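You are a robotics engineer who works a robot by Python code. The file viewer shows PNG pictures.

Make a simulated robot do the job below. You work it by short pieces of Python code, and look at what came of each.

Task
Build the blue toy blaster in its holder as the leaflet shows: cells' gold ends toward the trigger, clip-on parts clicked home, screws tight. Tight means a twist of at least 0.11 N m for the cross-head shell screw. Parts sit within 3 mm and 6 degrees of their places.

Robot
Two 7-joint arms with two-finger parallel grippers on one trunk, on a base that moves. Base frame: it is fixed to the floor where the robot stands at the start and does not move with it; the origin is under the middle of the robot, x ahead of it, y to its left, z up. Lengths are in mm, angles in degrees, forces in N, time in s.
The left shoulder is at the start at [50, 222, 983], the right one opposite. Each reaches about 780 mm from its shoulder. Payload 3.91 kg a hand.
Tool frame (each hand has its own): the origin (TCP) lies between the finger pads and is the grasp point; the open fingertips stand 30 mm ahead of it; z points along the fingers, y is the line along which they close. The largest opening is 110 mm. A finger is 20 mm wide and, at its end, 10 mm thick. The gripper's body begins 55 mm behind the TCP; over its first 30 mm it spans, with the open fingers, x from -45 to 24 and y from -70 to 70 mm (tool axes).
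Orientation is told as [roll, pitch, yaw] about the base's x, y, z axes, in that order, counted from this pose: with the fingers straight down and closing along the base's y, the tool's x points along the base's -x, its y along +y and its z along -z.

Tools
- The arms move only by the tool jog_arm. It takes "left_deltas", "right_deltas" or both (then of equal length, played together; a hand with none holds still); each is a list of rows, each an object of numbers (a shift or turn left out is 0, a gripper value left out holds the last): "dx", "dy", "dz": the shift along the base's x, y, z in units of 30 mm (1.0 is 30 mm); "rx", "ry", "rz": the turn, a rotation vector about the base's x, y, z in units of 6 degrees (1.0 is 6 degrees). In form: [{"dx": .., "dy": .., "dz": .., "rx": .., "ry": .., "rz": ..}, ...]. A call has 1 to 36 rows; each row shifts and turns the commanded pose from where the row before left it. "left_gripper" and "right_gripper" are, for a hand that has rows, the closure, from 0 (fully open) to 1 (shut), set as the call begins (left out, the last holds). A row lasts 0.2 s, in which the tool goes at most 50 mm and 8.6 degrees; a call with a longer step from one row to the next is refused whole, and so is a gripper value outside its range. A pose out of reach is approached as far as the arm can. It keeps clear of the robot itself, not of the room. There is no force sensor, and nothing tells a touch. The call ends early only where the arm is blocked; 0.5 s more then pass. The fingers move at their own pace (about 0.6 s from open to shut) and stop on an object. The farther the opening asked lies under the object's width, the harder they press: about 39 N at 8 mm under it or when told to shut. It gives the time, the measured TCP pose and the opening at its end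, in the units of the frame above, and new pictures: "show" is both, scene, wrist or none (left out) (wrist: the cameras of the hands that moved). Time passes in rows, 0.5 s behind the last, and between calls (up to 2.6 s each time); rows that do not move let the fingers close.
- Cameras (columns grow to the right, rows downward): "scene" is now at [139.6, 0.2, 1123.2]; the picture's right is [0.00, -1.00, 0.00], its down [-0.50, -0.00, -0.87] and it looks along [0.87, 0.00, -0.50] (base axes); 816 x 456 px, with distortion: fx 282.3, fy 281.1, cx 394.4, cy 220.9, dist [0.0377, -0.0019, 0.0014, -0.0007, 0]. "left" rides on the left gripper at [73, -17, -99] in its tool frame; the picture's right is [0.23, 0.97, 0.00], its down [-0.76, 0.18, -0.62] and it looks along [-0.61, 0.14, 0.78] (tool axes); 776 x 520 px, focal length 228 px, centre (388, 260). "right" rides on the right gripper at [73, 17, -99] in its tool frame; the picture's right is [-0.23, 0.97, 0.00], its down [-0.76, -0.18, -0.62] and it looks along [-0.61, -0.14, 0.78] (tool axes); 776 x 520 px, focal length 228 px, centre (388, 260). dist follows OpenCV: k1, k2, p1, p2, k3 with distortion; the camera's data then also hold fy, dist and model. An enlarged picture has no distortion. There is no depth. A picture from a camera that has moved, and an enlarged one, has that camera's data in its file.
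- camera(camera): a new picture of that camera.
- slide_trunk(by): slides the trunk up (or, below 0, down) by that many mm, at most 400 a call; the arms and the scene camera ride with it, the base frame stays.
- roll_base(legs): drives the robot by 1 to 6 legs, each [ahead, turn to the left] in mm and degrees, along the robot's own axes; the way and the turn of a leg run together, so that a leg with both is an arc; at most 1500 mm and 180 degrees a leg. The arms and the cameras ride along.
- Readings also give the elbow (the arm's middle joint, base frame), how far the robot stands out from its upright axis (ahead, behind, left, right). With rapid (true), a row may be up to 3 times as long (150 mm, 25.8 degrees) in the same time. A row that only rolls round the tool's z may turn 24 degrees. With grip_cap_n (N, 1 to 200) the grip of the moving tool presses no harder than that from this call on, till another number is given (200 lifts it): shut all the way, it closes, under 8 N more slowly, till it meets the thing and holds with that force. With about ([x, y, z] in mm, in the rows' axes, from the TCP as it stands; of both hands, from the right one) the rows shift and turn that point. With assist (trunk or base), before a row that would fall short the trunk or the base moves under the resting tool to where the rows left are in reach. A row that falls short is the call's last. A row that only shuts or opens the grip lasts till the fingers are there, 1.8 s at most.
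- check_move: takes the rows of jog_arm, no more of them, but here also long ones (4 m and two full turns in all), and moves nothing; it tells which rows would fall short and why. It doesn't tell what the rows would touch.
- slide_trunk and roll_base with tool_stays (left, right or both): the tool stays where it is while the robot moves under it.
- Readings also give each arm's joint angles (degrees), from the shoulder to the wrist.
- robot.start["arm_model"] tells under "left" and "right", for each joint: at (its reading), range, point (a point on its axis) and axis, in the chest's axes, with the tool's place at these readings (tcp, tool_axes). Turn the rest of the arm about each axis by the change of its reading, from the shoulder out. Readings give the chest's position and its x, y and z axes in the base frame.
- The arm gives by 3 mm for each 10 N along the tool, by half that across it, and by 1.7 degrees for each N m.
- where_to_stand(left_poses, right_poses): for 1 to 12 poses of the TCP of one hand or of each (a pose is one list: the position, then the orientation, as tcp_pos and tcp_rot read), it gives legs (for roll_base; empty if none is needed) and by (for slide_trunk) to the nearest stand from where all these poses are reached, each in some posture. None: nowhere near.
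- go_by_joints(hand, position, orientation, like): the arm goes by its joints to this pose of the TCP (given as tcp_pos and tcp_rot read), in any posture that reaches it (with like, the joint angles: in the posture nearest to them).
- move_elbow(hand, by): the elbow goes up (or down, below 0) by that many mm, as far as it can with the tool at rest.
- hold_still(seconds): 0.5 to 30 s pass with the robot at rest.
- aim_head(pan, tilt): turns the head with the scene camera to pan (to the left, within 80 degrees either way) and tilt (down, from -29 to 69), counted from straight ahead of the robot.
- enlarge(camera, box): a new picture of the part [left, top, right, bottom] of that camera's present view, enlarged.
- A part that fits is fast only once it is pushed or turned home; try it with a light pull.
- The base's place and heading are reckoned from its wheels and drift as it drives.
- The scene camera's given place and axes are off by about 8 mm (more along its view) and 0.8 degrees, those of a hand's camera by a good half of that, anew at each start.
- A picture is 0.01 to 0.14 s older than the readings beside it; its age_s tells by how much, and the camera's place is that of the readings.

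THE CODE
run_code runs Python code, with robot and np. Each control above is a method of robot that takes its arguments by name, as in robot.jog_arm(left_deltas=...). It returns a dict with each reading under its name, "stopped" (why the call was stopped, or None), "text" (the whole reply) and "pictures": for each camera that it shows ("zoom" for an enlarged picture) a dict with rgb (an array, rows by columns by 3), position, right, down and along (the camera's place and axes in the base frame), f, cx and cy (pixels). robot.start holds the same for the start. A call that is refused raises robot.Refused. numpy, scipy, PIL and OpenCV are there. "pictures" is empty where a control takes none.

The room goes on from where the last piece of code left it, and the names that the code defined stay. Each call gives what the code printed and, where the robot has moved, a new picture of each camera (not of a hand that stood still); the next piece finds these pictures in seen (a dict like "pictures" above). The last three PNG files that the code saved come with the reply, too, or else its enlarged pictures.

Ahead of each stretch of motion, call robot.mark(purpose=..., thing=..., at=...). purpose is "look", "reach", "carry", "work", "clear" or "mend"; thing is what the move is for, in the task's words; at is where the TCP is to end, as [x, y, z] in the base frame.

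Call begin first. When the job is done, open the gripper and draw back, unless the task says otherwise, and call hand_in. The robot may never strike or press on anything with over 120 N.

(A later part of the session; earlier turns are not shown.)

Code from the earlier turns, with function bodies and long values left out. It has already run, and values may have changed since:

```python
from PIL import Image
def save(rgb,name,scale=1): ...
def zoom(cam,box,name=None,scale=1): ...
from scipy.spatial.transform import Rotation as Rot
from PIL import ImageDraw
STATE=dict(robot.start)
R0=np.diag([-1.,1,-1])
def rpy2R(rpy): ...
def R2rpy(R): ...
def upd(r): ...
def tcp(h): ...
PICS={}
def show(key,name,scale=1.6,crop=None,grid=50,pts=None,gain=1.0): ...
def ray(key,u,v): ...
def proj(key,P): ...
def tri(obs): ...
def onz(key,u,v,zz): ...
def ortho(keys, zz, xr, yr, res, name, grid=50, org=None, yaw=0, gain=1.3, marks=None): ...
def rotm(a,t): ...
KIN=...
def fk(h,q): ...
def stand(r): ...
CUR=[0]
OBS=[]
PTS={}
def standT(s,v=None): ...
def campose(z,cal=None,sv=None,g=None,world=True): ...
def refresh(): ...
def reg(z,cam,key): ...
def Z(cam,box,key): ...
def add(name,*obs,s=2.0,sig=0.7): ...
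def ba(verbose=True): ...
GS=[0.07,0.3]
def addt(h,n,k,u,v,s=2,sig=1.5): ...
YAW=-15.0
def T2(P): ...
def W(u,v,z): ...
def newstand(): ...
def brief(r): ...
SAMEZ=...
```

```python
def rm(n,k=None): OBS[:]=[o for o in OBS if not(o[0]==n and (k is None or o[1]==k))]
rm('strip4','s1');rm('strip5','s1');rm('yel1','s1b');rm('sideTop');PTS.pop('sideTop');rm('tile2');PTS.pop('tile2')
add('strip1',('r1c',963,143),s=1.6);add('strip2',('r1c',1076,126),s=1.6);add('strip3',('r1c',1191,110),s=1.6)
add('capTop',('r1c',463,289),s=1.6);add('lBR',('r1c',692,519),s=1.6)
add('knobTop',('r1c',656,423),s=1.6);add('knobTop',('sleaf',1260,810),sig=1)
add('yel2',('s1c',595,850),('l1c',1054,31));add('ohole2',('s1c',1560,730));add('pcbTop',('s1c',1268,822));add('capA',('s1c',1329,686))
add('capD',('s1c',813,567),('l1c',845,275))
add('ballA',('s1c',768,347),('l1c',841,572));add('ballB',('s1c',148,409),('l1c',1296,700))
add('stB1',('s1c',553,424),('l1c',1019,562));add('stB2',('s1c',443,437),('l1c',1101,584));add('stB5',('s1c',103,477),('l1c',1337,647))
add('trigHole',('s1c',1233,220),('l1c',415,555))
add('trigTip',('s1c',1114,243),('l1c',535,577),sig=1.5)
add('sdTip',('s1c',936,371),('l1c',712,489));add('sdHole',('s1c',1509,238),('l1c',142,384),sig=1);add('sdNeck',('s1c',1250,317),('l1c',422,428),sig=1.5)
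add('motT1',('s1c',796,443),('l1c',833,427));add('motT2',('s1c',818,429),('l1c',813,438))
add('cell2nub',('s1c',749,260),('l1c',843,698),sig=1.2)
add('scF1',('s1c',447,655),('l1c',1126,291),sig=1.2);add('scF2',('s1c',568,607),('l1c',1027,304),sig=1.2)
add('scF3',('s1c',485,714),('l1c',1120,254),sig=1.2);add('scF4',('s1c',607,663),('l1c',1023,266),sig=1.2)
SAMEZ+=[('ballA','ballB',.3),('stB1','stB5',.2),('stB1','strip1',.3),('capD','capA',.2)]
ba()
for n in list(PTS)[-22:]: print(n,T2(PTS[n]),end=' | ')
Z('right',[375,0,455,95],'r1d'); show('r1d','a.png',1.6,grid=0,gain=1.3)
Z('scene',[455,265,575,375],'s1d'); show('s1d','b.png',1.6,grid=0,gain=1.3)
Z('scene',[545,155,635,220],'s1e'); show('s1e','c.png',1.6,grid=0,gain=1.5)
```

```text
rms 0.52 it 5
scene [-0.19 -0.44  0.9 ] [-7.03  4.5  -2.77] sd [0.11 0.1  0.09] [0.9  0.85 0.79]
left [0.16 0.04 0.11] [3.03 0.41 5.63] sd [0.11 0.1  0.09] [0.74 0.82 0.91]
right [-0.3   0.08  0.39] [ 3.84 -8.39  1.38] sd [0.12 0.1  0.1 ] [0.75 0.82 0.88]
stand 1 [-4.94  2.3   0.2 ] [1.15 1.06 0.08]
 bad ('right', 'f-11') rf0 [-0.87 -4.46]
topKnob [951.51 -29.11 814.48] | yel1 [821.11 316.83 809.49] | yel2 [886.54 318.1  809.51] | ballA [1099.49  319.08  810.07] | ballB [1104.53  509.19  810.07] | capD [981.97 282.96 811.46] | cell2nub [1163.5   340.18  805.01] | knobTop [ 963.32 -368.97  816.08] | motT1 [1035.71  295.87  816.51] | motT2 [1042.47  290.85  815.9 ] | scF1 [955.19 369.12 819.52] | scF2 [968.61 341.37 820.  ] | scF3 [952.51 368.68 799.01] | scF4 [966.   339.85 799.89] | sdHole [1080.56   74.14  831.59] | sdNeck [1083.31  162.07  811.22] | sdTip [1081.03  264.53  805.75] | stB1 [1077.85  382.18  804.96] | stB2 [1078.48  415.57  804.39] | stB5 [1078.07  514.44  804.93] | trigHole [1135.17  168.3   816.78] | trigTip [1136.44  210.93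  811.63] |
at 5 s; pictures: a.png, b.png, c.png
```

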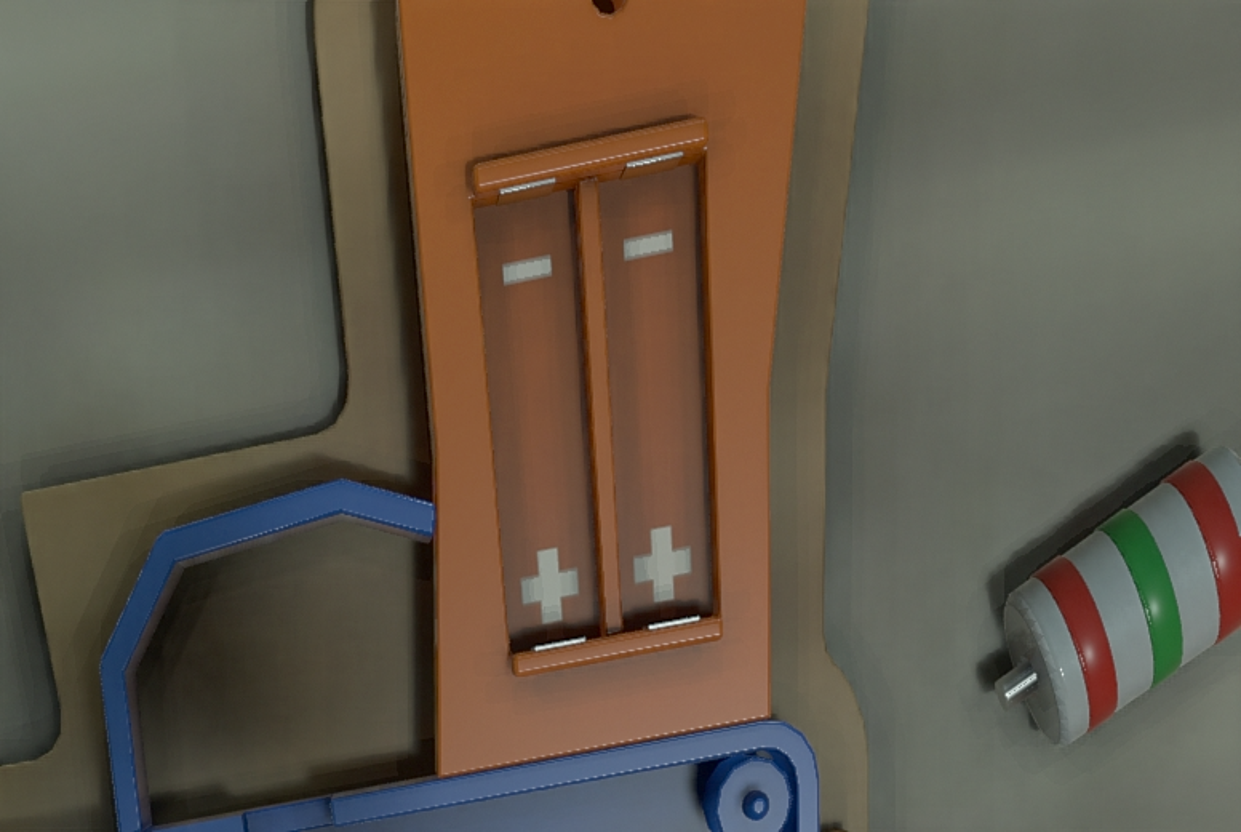

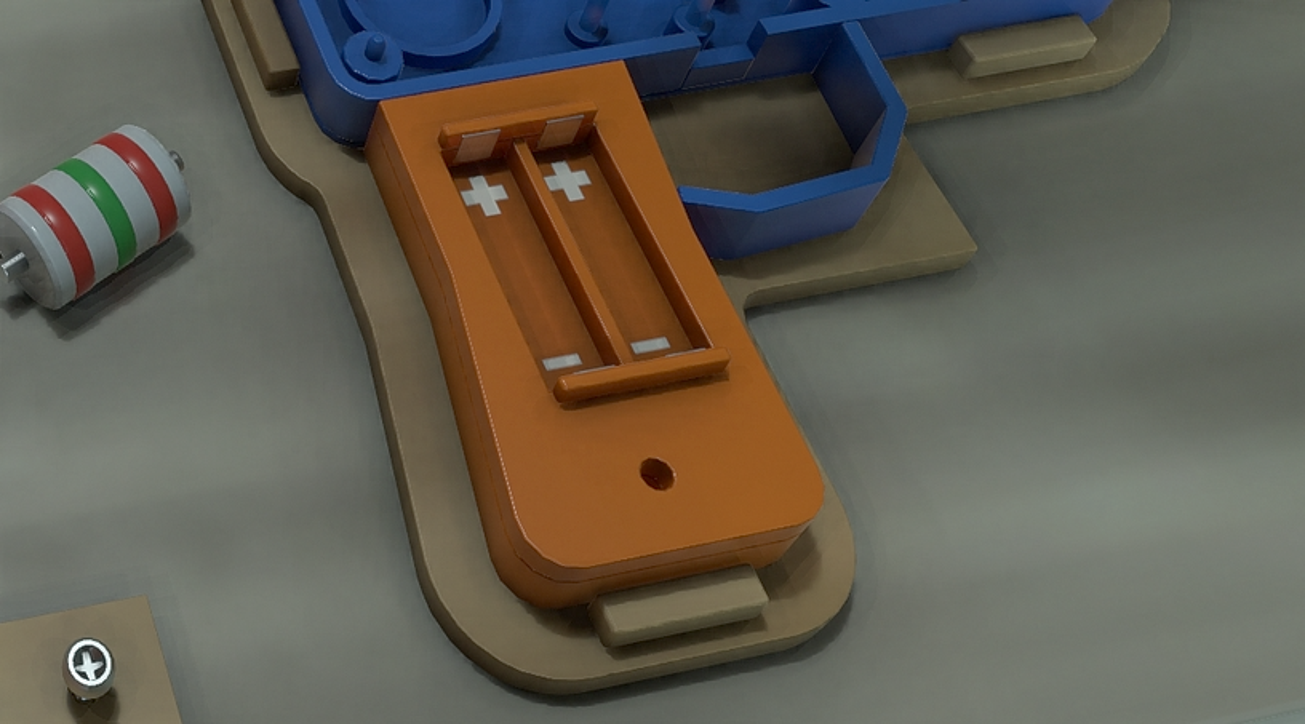

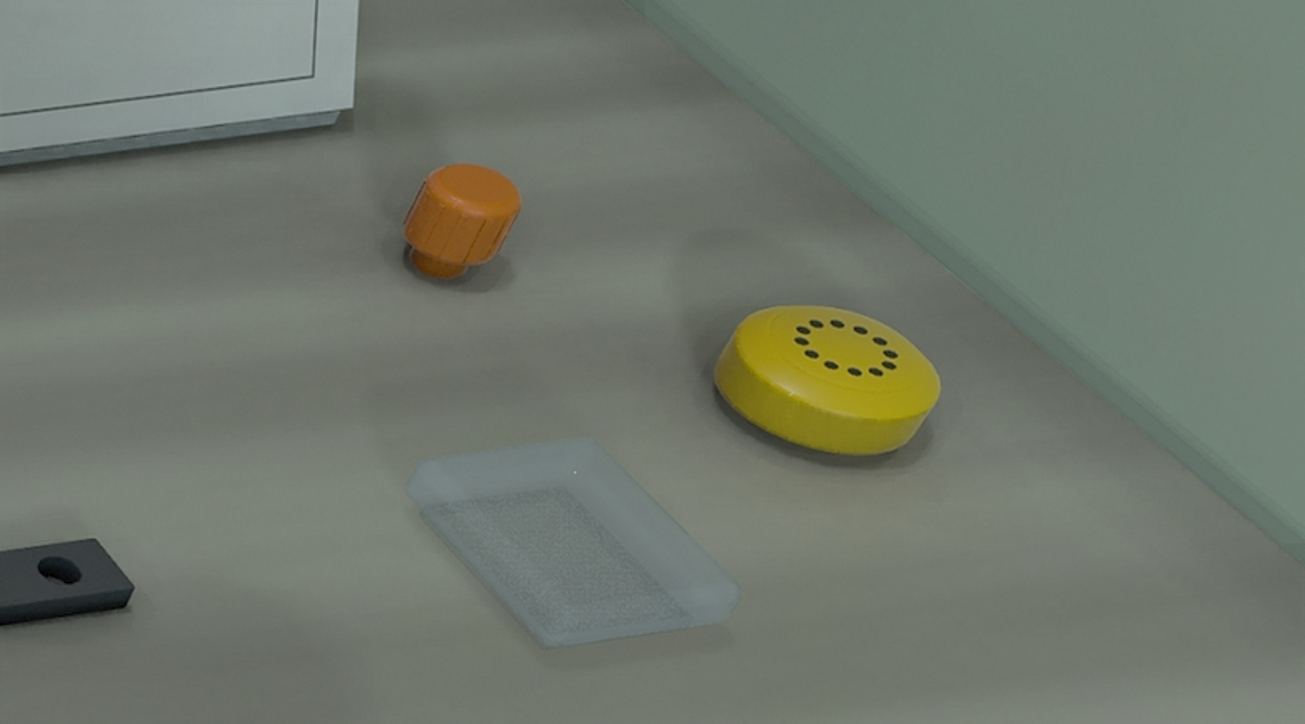

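```python
add('griphole',('s1d',657,473),s=1.6); add('plusL',('s1d',484,194),('r1d',662,564),s=1.6); add('plusR',('s1d',567,181),('r1d',549,585),s=1.6)
add('minusL',('s1d',561,362),('r1d',648,245),s=1.6); add('minusR',('s1d',650,345),('r1d',527,270),s=1.6)
add('hcorner',('s1d',976,247),('r1d',22,493),s=1.6); add('screw4',('s1d',90,662),s=1.6)
add('capTop',('s1e',846,348),s=1.6); add('knobTop',('s1e',473,187),s=1.6); add('strip1',('s1e',60,569),s=1.6); add('lBR',('s1e',353,108),s=1.6)
ba()
for n,(u,v,zz) in dict(gearbase=(490,548,804),geartop=(484,476,818),geartop2=(484,476,816),gearR=(534,548,804),hubR=(519,480,818),edge1=(545,465,800),edge2=(820,678,800)).items():
    print(n,T2(onz('sg',u/1.5,v/1.5,zz)))
for n in('lTL','lTR','lBR','lBL','capTop','knobTop','minusL','minusR','plusL','plusR','griphole'): print(n,T2(PTS[n]))
def toolray(key,u,v,h=None):
    z=PICS[key]; h=h or z['cam']; st=z['state']; R,p=campose(z,g=np.zeros(6),world=False)
    Rt=rpy2R(st[h+'_tcp_rot']); d=R@np.array([(u-z['cx'])/z['f'],(v-z['cy'])/z['f'],1.])
    return Rt.T@(p-np.array(st[h+'_tcp_pos'])),Rt.T@d/np.linalg.norm(d)
def tplane(key,u,v,ax,val,h=None):
    p,d=toolray(key,u,v,h); return p+d*(val-p[ax])/d[ax]
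z=Z('right',[0,0,776,520],'rfull'); print(z['f'],z['cx'],z['cy'])
for uv in[(205,362),(565,312),(143,436),(625,396),(88,519),(712,519),(190,351),(178,377),(610,325)]: print(uv,tplane('rfull',*uv,0,24),tplane('rfull',*uv,0,20))
print(T2(onz('r1c',150/1.6,0,800)),T2(onz('r1c',502/1.6,608/1.6,800)),T2(onz('r1c',133/1.6,15/1.6,800)),T2(onz('r1c',490/1.6,620/1.6,800)))
Z('scene',[540,0,816,200],'s1f'); show('s1f','a.png',1.6,grid=0,gain=1.5)
```

```text
rms 0.53 it 6
scene [-0.18 -0.44  0.9 ] [-7.    4.47 -2.71] sd [0.1  0.1  0.09] [0.89 0.82 0.79]
left [0.15 0.04 0.12] [3.02 0.34 5.62] sd [0.11 0.09 0.09] [0.74 0.81 0.91]
right [-0.32  0.09  0.39] [ 3.85 -8.48  1.41] sd [0.11 0.1  0.1 ] [0.74 0.81 0.88]
stand 1 [-5.04  2.76  0.15] [1.05 1.   0.08]
gearbase [1110.61 -425.38  804.  ]
geartop [1112.92 -420.44  818.  ]
geartop2 [1119.43 -423.5   816.  ]
gearR [1112.44 -433.74  804.  ]
hubR [1111.69 -426.07  818.  ]
edge1 [1181.95 -463.07  800.  ]
edge2 [1057.37 -461.56  800.  ]
lTL [1150.3    42.   1065.76]
lTR [1152.42 -376.25 1065.75]
lBR [1005.96 -377.34  805.53]
lBL [1006.6    42.69  805.52]
capTop [ 911.49 -407.92  813.74]
knobTop [ 961.56 -367.42  818.72]
minusL [690.5  -85.28 821.41]
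minusR [ 690.51 -103.4   821.58]
plusL [726.88 -85.38 821.73]
plusR [ 726.76 -103.5   821.72]
griphole [664.9  -89.8  828.32]
228.3 388.0 260.0
(205, 362) [ 24.   -47.76 -56.56] [ 20.   -53.02 -53.92]
(565, 312) [ 24.    53.72 -56.69] [ 20.    56.09 -54.06]
(143, 436) [ 24.   -52.47 -74.68] [ 20.   -58.09 -73.4 ]
(625, 396) [ 24.    53.18 -75.28] [ 20.    55.51 -74.05]
(88, 519) [ 24.   -52.16 -88.22] [ 20.   -57.75 -87.97]
(712, 519) [ 24.    52.66 -89.83] [ 20.    54.95 -89.7 ]
(190, 351) [ 24.   -56.96 -51.72] [ 20.   -62.91 -48.72]
(178, 377) [ 24.   -54.38 -60.3 ] [ 20.   -60.14 -57.94]
(610, 325) [ 24.    60.23 -61.5 ] [ 20.    63.09 -59.23]
[ 823.81 -459.79  800.  ] [1036.18 -461.94  800.  ] [ 826.81 -466.74  800.  ] [1040.69 -468.66  800.  ]
at 5 s; pictures: a.png
```

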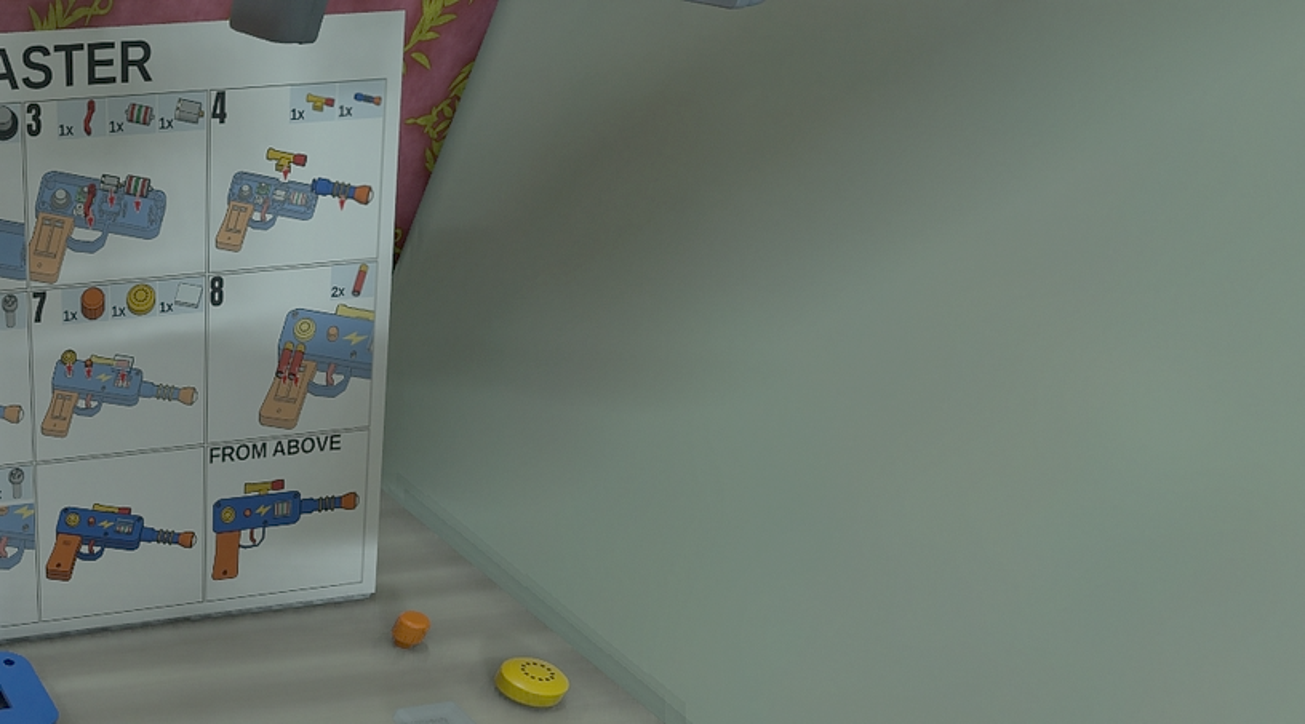

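```python
SRC2=r'''
from scipy.spatial.transform import Slerp
RT=Rot.from_euler('z',YAW,degrees=True).as_matrix()
def Rt(yaw=0,pitch=0,roll=0):
    e=lambda a,v:Rot.from_euler(a,v,degrees=True).as_matrix()
    return e('y',-pitch)@e('x',roll)@e('z',yaw)@R0      # in table axes
def t2o(p,R=None):
    Rz,t=standT(CUR[0]); q=Rz.T@(RT@np.asarray(p,float)-t)
    return q if R is None else (q,Rz.T@RT@R)
def o2t(p,R=None):
    Rz,t=standT(CUR[0]); q=RT.T@(Rz@np.asarray(p,float)+t)
    return q if R is None else (q,RT.T@Rz@R)
def tcpT(h): return o2t(*tcp(h))
def PT(n): return RT.T@PTS[n]
def ypr(R):
    a=Rot.from_matrix(R@R0.T).as_euler('zxy',degrees=True); return np.array([a[0],-a[2],a[1]])
CMD={}
def sync(h): CMD[h]=tcp(h)
def cmdT(h): return o2t(*CMD[h])
def plan(h,wps,v=42,w=7.5,blend=25,ease=True,start=None):
    """wps: (p,R) in table axes; gives poses (odometry frame) per row"""
    P=[start or CMD[h]]+[t2o(p,R) for p,R in wps]; ps=[];qs=[];cost=[0]
    rots=Rot.from_matrix([r for _,r in P])
    for i in range(len(P)-1):
        cost.append(cost[-1]+max(np.linalg.norm(P[i+1][0]-P[i][0])/v,np.degrees((rots[i+1]*rots[i].inv()).magnitude())/w,1e-3))
    cost=np.array(cost); L=cost[-1]; N=400; s=np.linspace(0,L,N)
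    pp=np.stack([np.interp(s,cost,[p[k] for p,_ in P]) for k in range(3)],1)
    if blend and len(P)>2:
        k=int(min(blend/v/L*N,N//4))
        if k>0:
            pad=np.r_[2*pp[0]-pp[k:0:-1],pp,2*pp[-1]-pp[-2:-k-2:-1]]
            pp=np.stack([np.convolve(pad[:,j],np.ones(2*k+1)/(2*k+1),'valid') for j in range(3)],1)
    sl=Slerp(cost,rots)
    if ease and L>1.2:
        n=int(np.ceil(L+1.0)); wv=np.ones(n); wv[0]=0.6; wv[-1]=0.4
    else: n=max(1,int(np.ceil(L))); wv=np.ones(n)
    ss=np.minimum(np.cumsum(wv)/wv.sum()*L,L)
    out=[(np.array([np.interp(x,s,pp[:,k]) for k in range(3)]),sl(x).as_matrix()) for x in ss]
    out[-1]=P[-1]; return out
def torows(start,poses):
    rows=[];p0,R0_=start
    for p,R in poses:
        d=(p-p0)/30; r=np.degrees(Rot.from_matrix(R@R0_.T).as_rotvec())/6
        rows.append(dict(dx=float(d[0]),dy=float(d[1]),dz=float(d[2]),rx=float(r[0]),ry=float(r[1]),rz=float(r[2]))); p0,R0_=p,R
    return rows
LOG=[]
def status(hs=('left','right')):
    for h in hs:
        p,R=tcpT(h); c,Rc=cmdT(h)
        print(h,'t',STATE['t'],'tcp',p.round(1),'ypr',ypr(R).round(1),'err',(p-c).round(1),np.degrees(Rot.from_matrix(R@Rc.T).as_rotvec()).round(1),'w',STATE[h+'_width'],'\n   q',STATE[h+'_joint angles'],'elb',o2t(STATE[h+'_elbow']).round(0),'chest z',STATE['chest position'][2])
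def run(poses,grip=None,cap=None,quiet=False,**kw):
    """poses: {hand:[poses]}"""
    n=max(len(p) for p in poses.values())
    poses={h:list(p)+[p[-1]]*(n-len(p)) for h,p in poses.items()}
    for i in range(0,n,36):
        a={h+'_deltas':torows(CMD[h],p[i:i+36]) for h,p in poses.items()}
        if i==0:
            for h,g in (grip or {}).items(): a[h+'_gripper']=float(np.clip(1-g/110.,0,1))
            if cap: a['grip_cap_n']=cap
        r=robot.jog_arm(**a,**kw); upd(r)
        for h,p in poses.items(): CMD[h]=p[i:i+36][-1]; LOG.append((h,r['t'],CMD[h],tcp(h),r[h+'_joint angles']))
        extra=[l for l in r['text'].split('\n') if l.split(':')[0] not in r]
        if r['stopped'] or extra: print('STOP',r['stopped'],extra)
        if r['stopped']:
            for h in poses: sync(h)
            break
    if not quiet: status(list(poses))
    return r
def go(h,wps,grip=None,cap=None,v=42,w=7.5,blend=25,wait=0,quiet=False,**kw):
    ps=plan(h,wps,v,w,blend); ps+= [ps[-1]]*wait
    return run({h:ps},None if grip is None else {h:grip},cap,quiet,**kw)
def grip(h,wd,cap=None,quiet=False): return run({h:[CMD[h]]},{h:wd},cap,quiet)
def chk(h,wps,**kw):
    r=robot.check_move(**{h+'_deltas':torows(CMD[h],[t2o(p,R) for p,R in wps])}); print(r['text']); return r
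def mark(purpose,thing,p): robot.mark(purpose=purpose,thing=thing,at=[round(float(x),1) for x in t2o(p)])
def tipTo(tip,R,d=30): return (np.asarray(tip,float)-d*R[:,2],R)
def chestT(): return o2t(np.array(STATE['chest position']),np.array(STATE['chest axes']).T if False else Rot.from_euler('z',STATE['robot x, y, heading'][2],degrees=True).as_matrix())
def ik(h,p,R,q,ch=None,it=150):
    c,Rc=ch or chestT(); p=Rc.T@(np.asarray(p)-c); R=Rc.T@R; q=np.array(q,float); K=KIN[h]
    for _ in range(it):
        t,Rq,pts,ax=fk(h,q); e=np.r_[p-t,200*Rot.from_matrix(R@Rq.T).as_rotvec()]
        if np.abs(e).max()<0.05: break
        J=np.r_[np.cross(ax,t-pts).T,200*ax.T]; act=np.ones(7)
        for _2 in range(3):
            Ja=J*act; dq=np.degrees(Ja.T@np.linalg.solve(Ja@Ja.T+25*np.eye(6),e)); b=((q<=K['lo']+1e-6)&(dq<0))|((q>=K['hi']-1e-6)&(dq>0))
            if not b.any(): break
            act[b]=0
        dq*=min(1,8/np.abs(dq).max()); q=np.clip(q+dq,K['lo'],K['hi'])
    return q,np.abs(e).max(),Rc@pts[3]+c,Rc@pts[5]+c
def sim(h,wps,q=None,ch=None,every=4,start=None):
    q=STATE[h+'_joint angles'] if q is None else q; ps=plan(h,wps,start=start)
    for i,(p,R) in enumerate(ps):
        pt,Rr=o2t(p,R); q,e,el,wr=ik(h,pt,Rr,q,ch)
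        if i%every==0 or i==len(ps)-1: print(i,pt.round(0),q.round(0),'e%.1f'%e,'elb',el.round(0))
    return q
'''
exec(SRC2)
sync('left');sync('right'); status()
Rg=Rt(-90,40,-5)
wp=[tipTo([975,-395,950],Rg),tipTo([1114,-418,812],Rg)]
chk('right',wp); sim('right',wp,every=2)
```

```text
left t 5.4 tcp [ 801.6  228.5 1210.7] ypr [ 5. -0.  0.] err [0. 0. 0.] [0. 0. 0.] w 110.1 
   q [140.2, 23.9, -96.9, 73.2, -48.0, 115.1, -123.7] elb [ 629.  417. 1269.] chest z 1052.9
right t 5.4 tcp [ 811.4 -148.8 1150.4] ypr [5.  0.1 0. ] err [0. 0. 0.] [0. 0. 0.] w 110.0 
   q [-15.6, 138.9, 43.3, 94.5, -41.0, 100.3, -144.8] elb [ 592. -319. 1278.] chest z 1052.9
right hand would fall short: row 2 (row 2: joint 1 at its end (1 is at the shoulder); short by 9.0 mm and 0.0 degrees; another posture of the arm reaches the last pose; with assist the robot looks for a place from which the rows are in reach)
0 [ 818. -159. 1143.] [ -15.  137.   42.   96.  -42.   98. -142.] e0.0 elb [ 586. -330. 1268.]
2 [ 838. -194. 1118.] [ -12.  130.   36.   99.  -48.   91. -133.] e0.0 elb [ 575. -357. 1245.]
4 [ 858. -228. 1093.] [ -10.  124.   30.  101.  -55.   84. -124.] e0.0 elb [ 564. -380. 1221.]
6 [ 879. -262. 1068.] [  -7.  118.   24.  103.  -63.   78. -114.] e0.0 elb [ 555. -399. 1195.]
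8 [ 899. -297. 1043.] [  -4.  112.   18.  103.  -71.   71. -103.] e0.0 elb [ 549. -413. 1168.]
10 [ 920. -331. 1017.] [ -2. 107.  13. 102. -80.  65. -92.] e0.0 elb [ 545. -423. 1144.]
12 [ 940. -366.  992.] [ -3. 104.   9. 100. -89.  58. -79.] e0.0 elb [ 546. -428. 1126.]
14 [ 969. -394.  960.] [-15. 106.  11.  95. -93.  47. -67.] e0.0 elb [ 563. -423. 1130.]
16 [1026. -404.  903.] [-44. 117.  21.  80. -82.  31. -72.] e0.0 elb [ 631. -395. 1141.]
18 [1083. -413.  846.] [-66. 131.  21.  57. -43.  21. -98.] e0.0 elb [ 708. -344. 1118.]
19 [1095. -415.  835.] [ -66.  141.    2.   55.    5.   17. -129.] e4.9 elb [ 737. -302. 1131.]
at 5 s; pictures: scene
```

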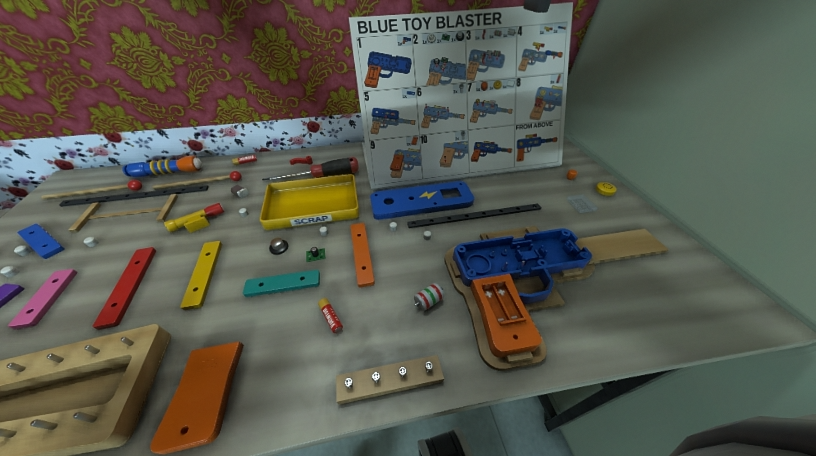

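```python
robot.mark(purpose='look',thing='the right hand and the cupboard',at=STATE['right_tcp_pos'])
r=upd(robot.aim_head(pan=-62,tilt=0)); print(r['text'])
Z('scene',[0,0,816,456],'s2'); show('s2','a.png',2,grid=0,gain=1.5)
```

```text
t: 7.0
left_tcp_pos: [838.6, 9.6, 1210.7]
left_tcp_rot: [0.0, 0.0, -10.1]
left_width: 110.1
left_joint angles: [140.2, 23.9, -96.9, 73.2, -48.0, 115.2, -123.7]
left_elbow: [720.8, 236.3, 1268.9]
right_tcp_pos: [749.5, -357.3, 1150.4]
right_tcp_rot: [0.0, -0.1, -10.1]
right_width: 110.0
right_joint angles: [-15.6, 138.9, 43.3, 94.5, -41.0, 100.3, -144.8]
right_elbow: [487.0, -465.8, 1276.4]
trunk travel left (down, up): [-295.0, 187.0]
robot x, y, heading: [438.6, -41.2, -10.1]
stands out: [433.0, 293.0, 391.0, 482.0]
chest position: [437.5, -42.0, 1052.9]
chest axes: [[0.9844, -0.1759, 0.0], [0.1759, 0.9844, 0.0], [0.0, 0.0, 1.0]]
head pan, tilt: [-62.0, 0.0]
at 7 s; pictures: scene, a.png
```

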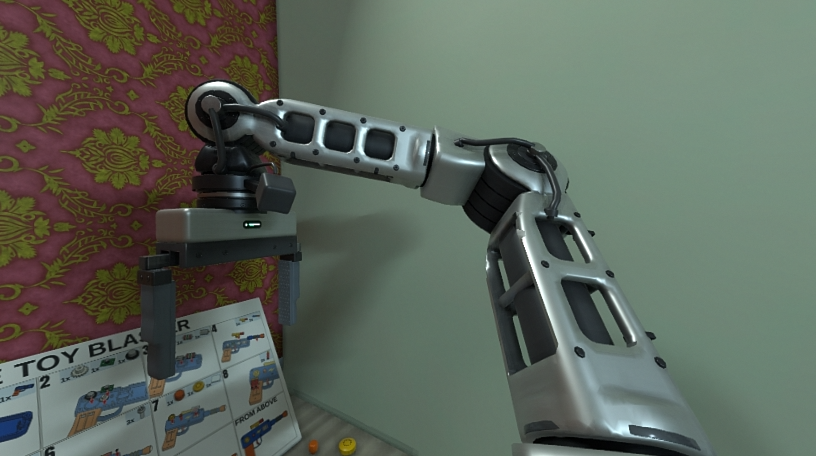

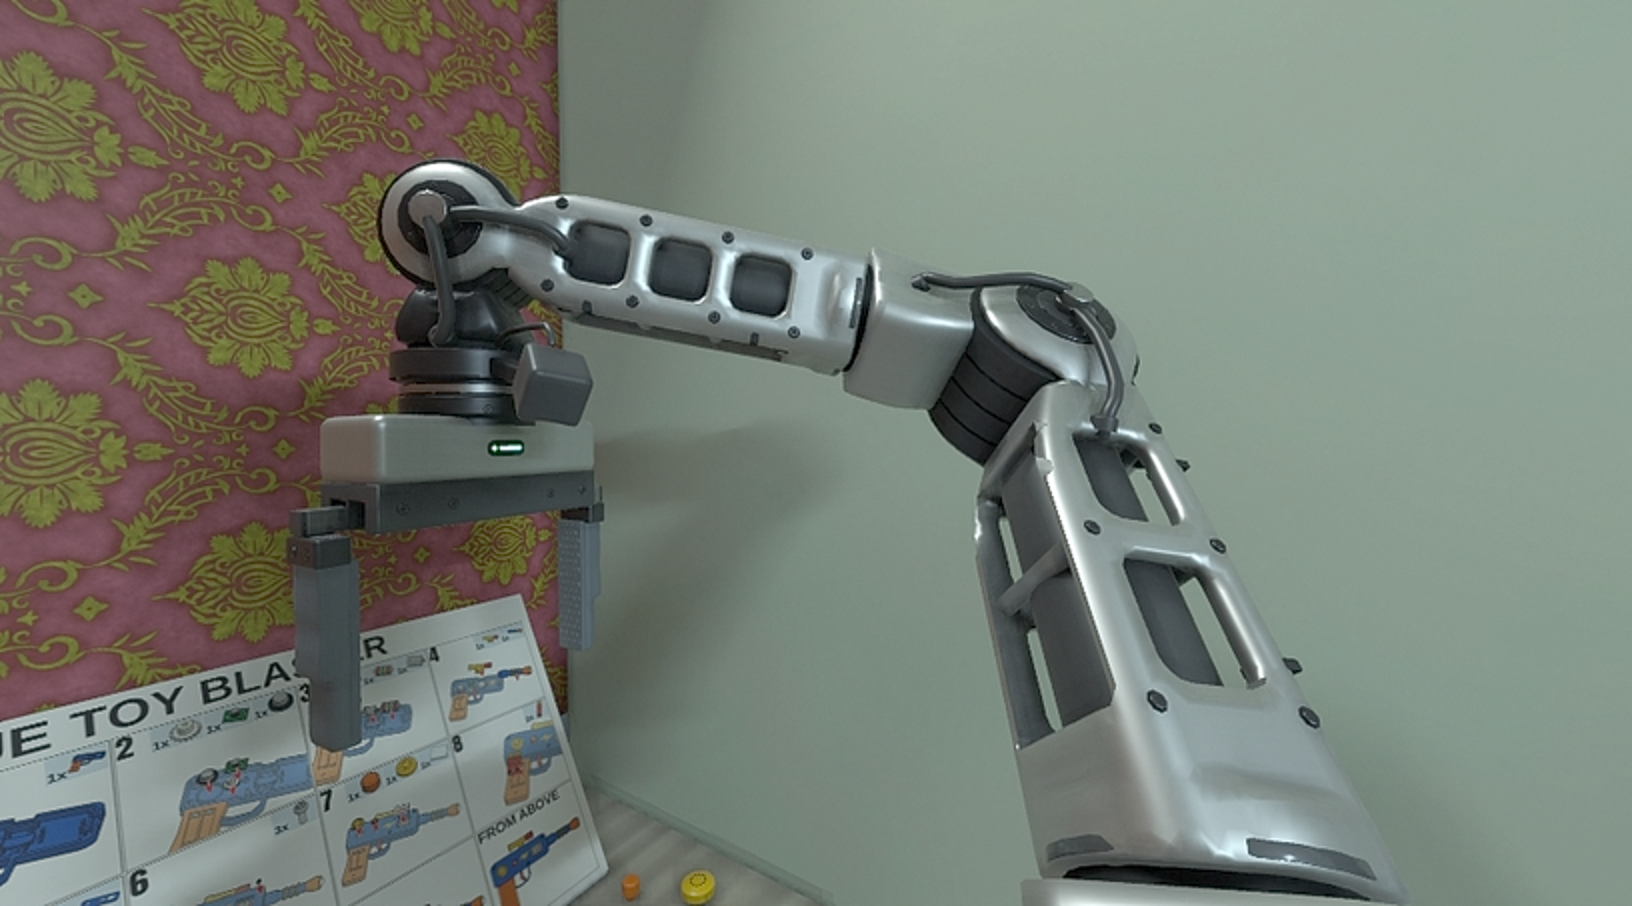

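```python
Z('scene',[120,70,330,390],'s2h')
def projtool(key,h,P):
    z=PICS[key]; st=z['state']; R,p=campose(z,g=np.zeros(6),world=False)
    q=(np.array(st[h+'_tcp_pos'])+np.asarray(P,float)@rpy2R(st[h+'_tcp_rot']).T-p)@R
    return np.stack([z['cx']+z['f']*q[...,0]/q[...,2],z['cy']+z['f']*q[...,1]/q[...,2]],-1)
def draw(key,name,lines,scale=2,crop=None,gain=1.4,col=(255,0,255)):
    z=PICS[key]; rgb=(255*(np.asarray(z['rgb'])/255.)**(1/gain)).astype(np.uint8); im=Image.fromarray(rgb)
    crop=crop or (0,0,im.width,im.height); im=im.crop(crop); im=im.resize((int(im.width*scale),int(im.height*scale)),Image.BICUBIC); d=ImageDraw.Draw(im)
    for L in lines:
        c=col
        if isinstance(L,tuple): L,c=L
        L=(np.atleast_2d(L)-crop[:2])*scale-0.5
        if len(L)==1: x,y=L[0]; d.line([(x-5,y),(x+5,y)],fill=c); d.line([(x,y-5),(x,y+5)],fill=c)
        else: d.line([tuple(q) for q in L],fill=c)
    if name: im.save(name)
    return im
def boxl(x,y,z):
    c=lambda i,j,k:[x[i],y[j],z[k]]
    return [np.array([c(0,0,k),c(1,0,k),c(1,1,k),c(0,1,k),c(0,0,k)]) for k in(0,1)]+[np.array([c(i,j,0),c(i,j,1)]) for i in(0,1) for j in(0,1)]
Z('scene',[130,130,320,290],'s2h')
L=[projtool('s2h','right',b) for b in boxl((-24,24),(-53,53),(-95,-55))]+[projtool('s2h','right',[73,17,-99])]+[(projtool('s2h','right',b),(255,255,0)) for b in boxl((62,92),(4,32),(-125,-92))]
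draw('s2h','a.png',L,2)
for h in('left','right'):
    z=[v for v in PICS.values() if v['cam']==h][-1]; k=[k for k,v in PICS.items() if v is z][0]; print(h,toolray(k,z['cx'],z['cy']))
```

```text
left (array([ 71.59, -12.03, -95.12]), array([-0.61,  0.14,  0.78]))
right (array([ 77.19,  22.19, -91.64]), array([-0.61, -0.14,  0.78]))
at 7 s; pictures: a.png
```

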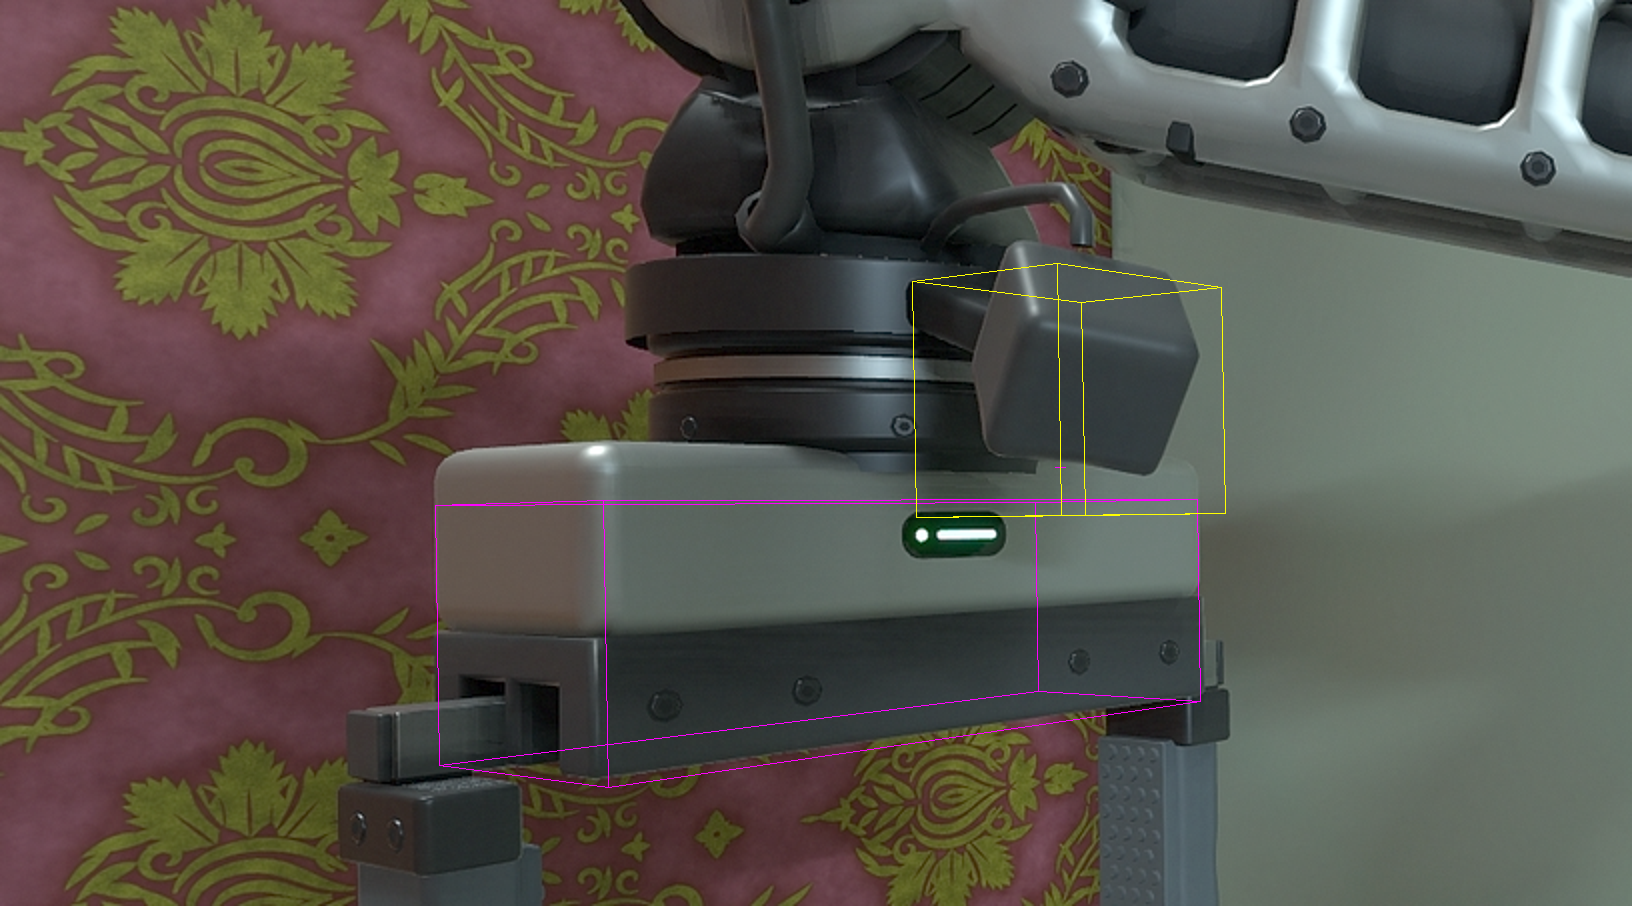

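```python
def rayT(k,u,v,s=2):
    p,d=ray(k,u/s,v/s); return RT.T@p,RT.T@d
def onT(k,u,v,ax,val,s=2):
    p,d=rayT(k,u,v,s); return p+d*(val-p[ax])/d[ax]
def projT(k,P): return proj(k,np.asarray(P,float)@RT.T)
for uu in(1170,1190,1200):
    print(uu,onT('sg',548,462,0,uu,1.5),onT('sg',645,232,0,uu,1.5),onT('s1f',397,265,0,uu,1.6),onT('s1f',497,0,0,uu,1.6),onT('s2',558,5,0,uu),onT('s2',566,700,0,uu))
for n,(u,v) in dict(wallA=(327,40),wallB=(360,290),wallC=(397,540),legR=(420,528),tile1=(525,296)).items(): print(n,onT('rl',u,v,2,0))
c,Rc=chestT()
for dz in(0,-70,-120):
  print('trunk',dz); ch=(c+[0,0,dz],Rc); st=(CMD['right'][0]+[0,0,dz],CMD['right'][1])
  Rg=Rt(-90,45,-5)
  wp=[tipTo([1010,-250,1020],Rt(-50,25,-5)),tipTo([1035,-405,915],Rg),tipTo([1135,-420,815],Rg),tipTo([1015,-420,815],Rg),tipTo([990,-420,850],Rt(-90,0,-5)),tipTo([990,-420,808],Rt(-90,0,-5))]
  sim('right',wp,ch=ch,start=st,every=3)
```

```text
1170 [1170.   -457.66  804.32] [1170.   -457.97  853.63] [1170.   -442.49  931.81] [1170.   -440.96 1065.27] [1170.   -450.98 1800.35] [1170.   -445.49  913.25]
1190 [1190.   -467.25  798.25] [1190.   -467.56  848.51] [1190.   -459.06  924.22] [1190.   -457.48 1061.99] [1190.   -464.98 1817.71] [1190.   -459.31  903.05]
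1200 [1200.   -472.04  795.21] [1200.   -472.35  845.94] [1200.   -467.35  920.43] [1200.   -465.74 1060.35] [1200.   -471.98 1826.39] [1200.   -466.23  897.95]
wallA [ 169.47 -470.38    0.  ]
wallB [ 376.55 -476.38    0.  ]
wallC [ 663.4  -478.94    0.  ]
legR [ 646.18 -443.47    0.  ]
tile1 [ 376.8  -277.57    0.  ]
trunk 0
0 [ 825. -156. 1143.] [ -16.  138.   42.   95.  -43.   98. -142.] e0.0 elb [ 591. -324. 1271.]
3 [ 892. -192. 1106.] [ -19.  136.   35.   93.  -52.   84. -129.] e0.0 elb [ 603. -332. 1258.]
6 [ 959. -227. 1068.] [ -25.  137.   29.   89.  -59.   69. -114.] e0.0 elb [ 625. -328. 1249.]
9 [1001. -280. 1024.] [-29. 134.  22.  87. -67.  54. -96.] e0.0 elb [ 633. -341. 1230.]
12 [1009. -354.  971.] [-27. 124.  12.  89. -77.  36. -79.] e0.0 elb [ 613. -379. 1193.]
15 [1045. -407.  905.] [-45. 121.  16.  77. -77.  21. -72.] e0.0 elb [ 645. -382. 1152.]
18 [1088. -417.  836.] [ -66.  139.    2.   58.   22.   12. -147.] e0.0 elb [ 728. -316. 1128.]
21 [ 993. -417.  841.] [ -44.  135.  -12.   85.   20.    4. -152.] e0.0 elb [ 673. -343. 1187.]
24 [ 992. -417.  863.] [ -51.  147.  -16.   68.   -3.   37. -119.] e0.0 elb [ 714. -291. 1194.]
27 [ 990. -417.  854.] [ -65.  147.   -6.   45.  -13.   64. -112.] e0.0 elb [ 744. -286. 1141.]
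28 [ 990. -417.  838.] [ -66.  144.   -0.   46.  -20.   63. -109.] e0.9 elb [ 740. -296. 1133.]
trunk -70
0 [ 825. -156. 1078.] [ -16.  139.   42.   94.  -43.   98. -143.] e0.0 elb [ 591. -322. 1202.]
3 [ 892. -192. 1066.] [ -18.  138.   36.   88.  -50.   88. -131.] e0.0 elb [ 602. -323. 1197.]
6 [ 959. -227. 1054.] [ -23.  141.   31.   80.  -55.   77. -118.] e0.0 elb [ 622. -314. 1193.]
9 [1001. -280. 1024.] [ -26.  137.   25.   79.  -60.   63. -102.] e0.0 elb [ 627. -329. 1177.]
12 [1009. -354.  971.] [-22. 126.  16.  84. -69.  46. -86.] e0.0 elb [ 603. -373. 1140.]
15 [1045. -407.  905.] [-36. 122.  16.  76. -71.  31. -78.] e0.0 elb [ 629. -382. 1103.]
18 [1088. -417.  836.] [-60. 126.  29.  61. -61.  25. -89.] e0.0 elb [ 682. -364. 1059.]
21 [ 993. -417.  841.] [-29. 118.   3.  86. -76.  27. -74.] e0.0 elb [ 606. -396. 1097.]
24 [ 992. -417.  863.] [-42. 127.  17.  67. -56.  57. -92.] e0.0 elb [ 655. -364. 1106.]
27 [ 990. -417.  854.] [ -59.  137.   22.   43.  -46.   78. -102.] e0.0 elb [ 715. -322. 1081.]
28 [ 990. -417.  838.] [ -61.  137.   22.   44.  -46.   76. -102.] e0.0 elb [ 716. -324. 1075.]
trunk -120
0 [ 825. -156. 1032.] [ -16.  139.   42.   93.  -42.   99. -143.] e0.0 elb [ 590. -321. 1153.]
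3 [ 892. -192. 1038.] [ -18.  140.   37.   83.  -48.   91. -133.] e0.0 elb [ 602. -315. 1152.]
6 [ 959. -227. 1044.] [ -23.  144.   33.   73.  -52.   82. -122.] e0.0 elb [ 624. -300. 1152.]
9 [1001. -280. 1024.] [ -25.  140.   28.   71.  -56.   70. -107.] e0.0 elb [ 629. -315. 1138.]
12 [1009. -354.  971.] [-21. 128.  19.  79. -64.  53. -90.] e0.0 elb [ 602. -364. 1103.]
15 [1045. -407.  905.] [-32. 124.  18.  73. -66.  38. -82.] e0.0 elb [ 624. -377. 1068.]
18 [1088. -417.  836.] [-53. 127.  27.  60. -59.  31. -90.] e0.0 elb [ 675. -362. 1030.]
21 [ 993. -417.  841.] [-22. 118.   5.  85. -73.  35. -78.] e0.0 elb [ 592. -397. 1057.]
24 [ 992. -417.  863.] [-38. 129.  17.  63. -54.  64. -94.] e0.0 elb [ 650. -358. 1072.]
27 [ 990. -417.  854.] [ -56.  139.   22.   38.  -45.   85. -105.] e0.0 elb [ 715. -313. 1045.]
28 [ 990. -417.  838.] [ -57.  138.   22.   40.  -45.   83. -104.] e0.0 elb [ 714. -317. 1041.]
at 7 s; pictures: none, as the robot has not moved
```

```python
def trunk(by,**kw):
    r=upd(robot.slide_trunk(by=by,**kw))
    for h in('left','right'):
        if kw.get('tool_stays') not in(h,'both'): CMD[h]=(CMD[h][0]+[0,0,by],CMD[h][1])
    if r['stopped']: print(r['text'])
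    return r
Rg=Rt(-90,45,-3)
pre=tipTo([1040,-418,910],Rg)
mark('reach','gear',pre[0])
trunk(-90)
upd(robot.aim_head(pan=-35,tilt=30))
wp=[tipTo([1005,-250,1015],Rt(-50,25,-3)),tipTo([1022,-350,960],Rt(-75,36,-3))]
sim('right',wp,every=100)
go('right',wp,grip=0)
```

```text
0 [ 825. -156. 1059.] [ -16.  139.   42.   93.  -43.   99. -143.] e0.0 elb [ 590. -322. 1182.]
12 [1004. -348.  984.] [-22. 128.  19.  80. -64.  54. -92.] e0.0 elb [ 605. -364. 1130.]
right t 13.0 tcp [1006.1 -349.5  982.3] ypr [-75.   35.9  -2.9] err [ 1.7 -1.1 -1.9] [0.1 0.1 0.1] w 0.0 
   q [-26.2, 123.6, 28.2, 79.2, -71.0, 58.8, -90.6] elb [ 609. -377. 1109.] chest z 962.8
at 13 s; pictures: scene, right, left
```

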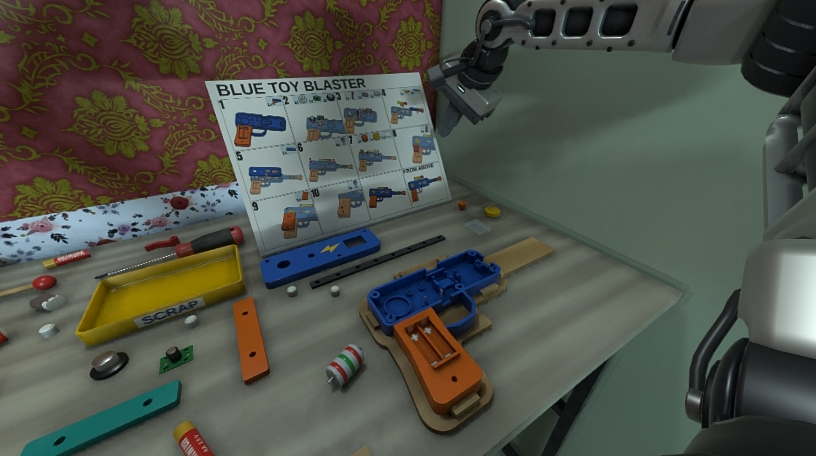

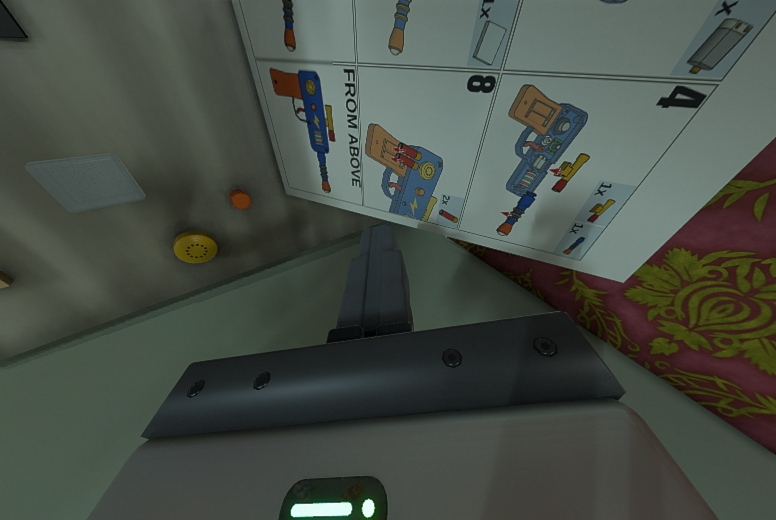

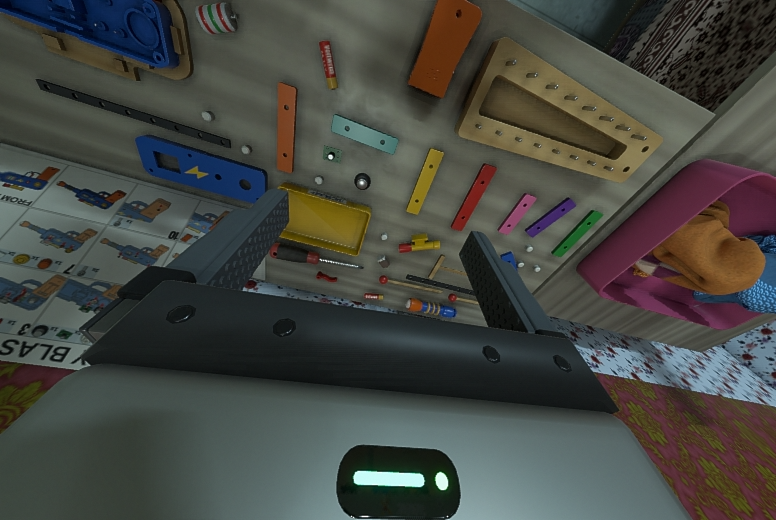

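```python
Z('right',[10,120,330,290],'r3'); Z('right',[330,190,440,280],'r3f'); Z('scene',[360,190,560,350],'s3')
r=upd(robot.move_elbow(hand='right',by=40)); print(r['stopped']); status(['right'])
pre=tipTo([1050,-420,900],Rg)
sim('right',[pre],every=100)
go('right',[pre])
```

```text
None
right t 13.8 tcp [1005.6 -348.9  982.9] ypr [-74.9  35.9  -3. ] err [ 1.3 -0.5 -1.3] [-0.1  0.1  0.1] w 0.0 
   q [-21.4, 131.1, 14.3, 79.4, -58.9, 51.1, -94.7] elb [ 605. -355. 1144.] chest z 963.2
0 [1009. -362.  972.] [-22. 129.  13.  80. -60.  48. -93.] e0.0 elb [ 605. -362. 1134.]
3 [1029. -418.  921.] [-28. 122.  11.  76. -61.  35. -88.] e0.0 elb [ 610. -385. 1096.]
right t 15.1 tcp [1027.9 -418.3  919.3] ypr [-90.2  45.   -2.6] err [-1.   0.1 -1.9] [0.4 0.  0.2] w 0.0 
   q [-28.0, 121.3, 11.9, 75.4, -60.9, 34.6, -88.7] elb [ 611. -383. 1093.] chest z 963.2
at 15 s; pictures: scene, right, 087_zoom.png, 088_zoom.png, 089_zoom.png
```

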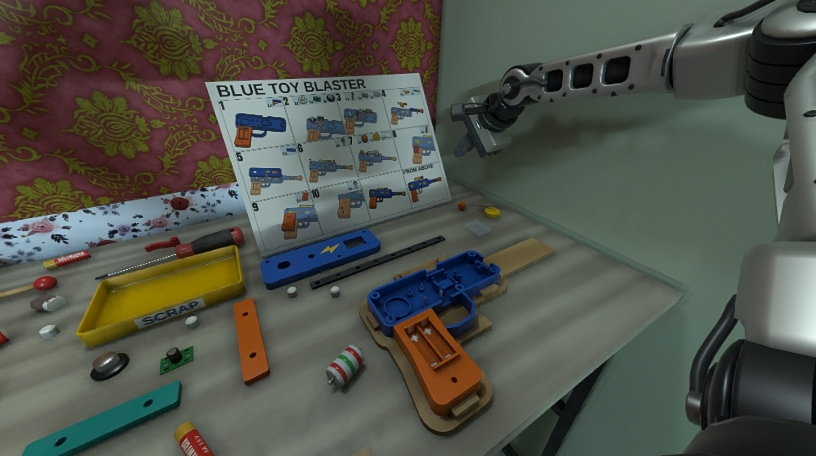

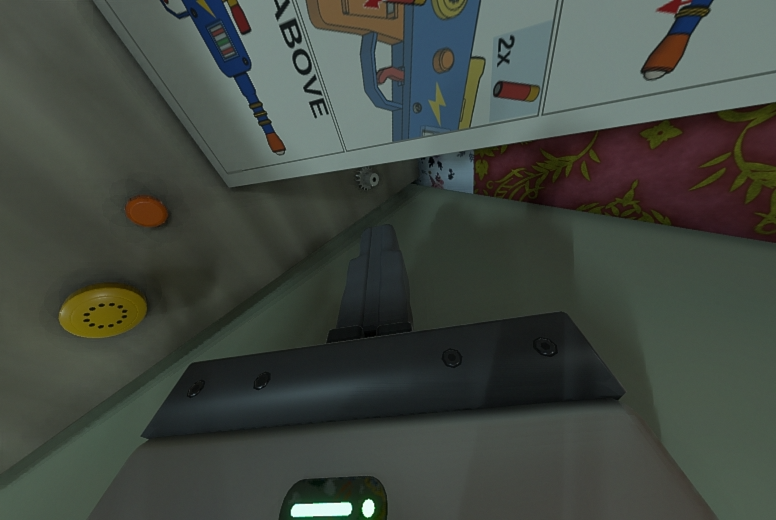

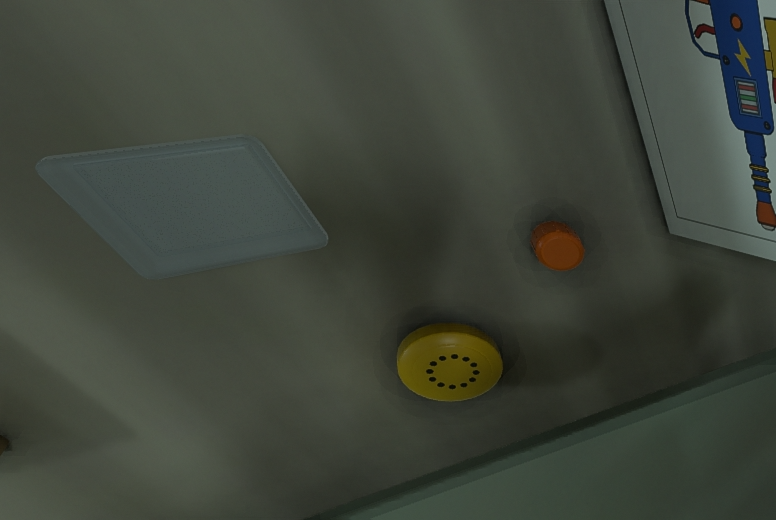

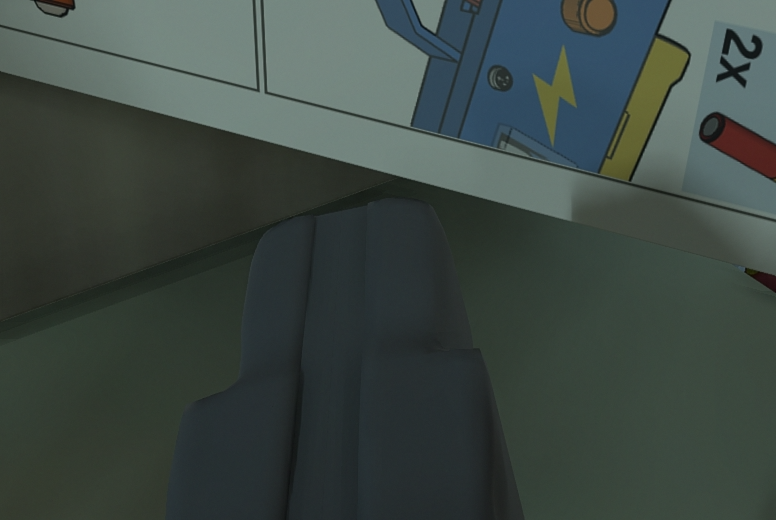

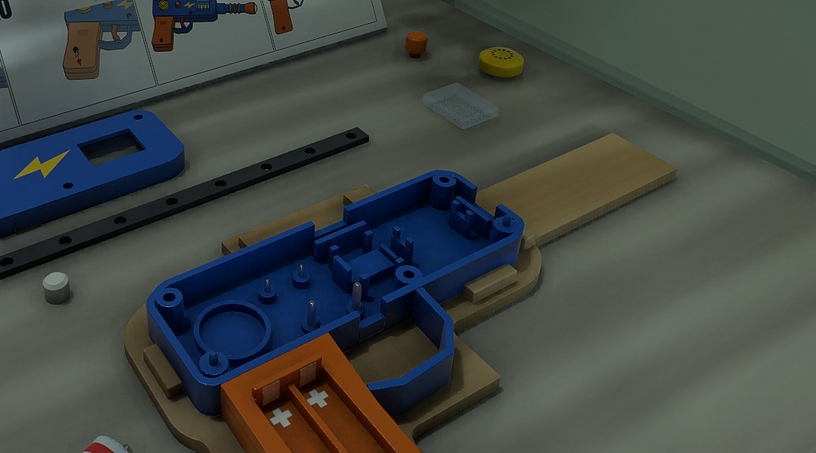

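```python
Z('right',[335,140,465,235],'r4g'); show('r4g','a.png',2,grid=0,gain=1.8)
Z('right',[40,110,380,350],'r4'); show('r4','b.png',2,grid=0,gain=1.6)
Z('scene',[400,40,560,230],'s4'); show('s4','c.png',2,grid=0,gain=1.6)
add('capTop',('r3',452,371),('s3',504,54),s=1); add('knobTop',('r3',560,251),('s3',417,36),s=1); add('lBR',('r3',670,234),('s3',386,28),s=1)
add('bossRear',('s3',170,298),s=1);add('bossFront',('s3',443,181),s=1);add('bossMid',('s3',408,275),s=1);add('plusL',('s3',281,418),s=1);add('plusR',('s3',317,399),s=1);add('strip1',('s3',352,136),s=1);add('topH2',('s3',67,186),s=1);add('topH3',('s3',138,117),s=1)
```

```text
at 15 s; pictures: a.png, b.png, c.png
```

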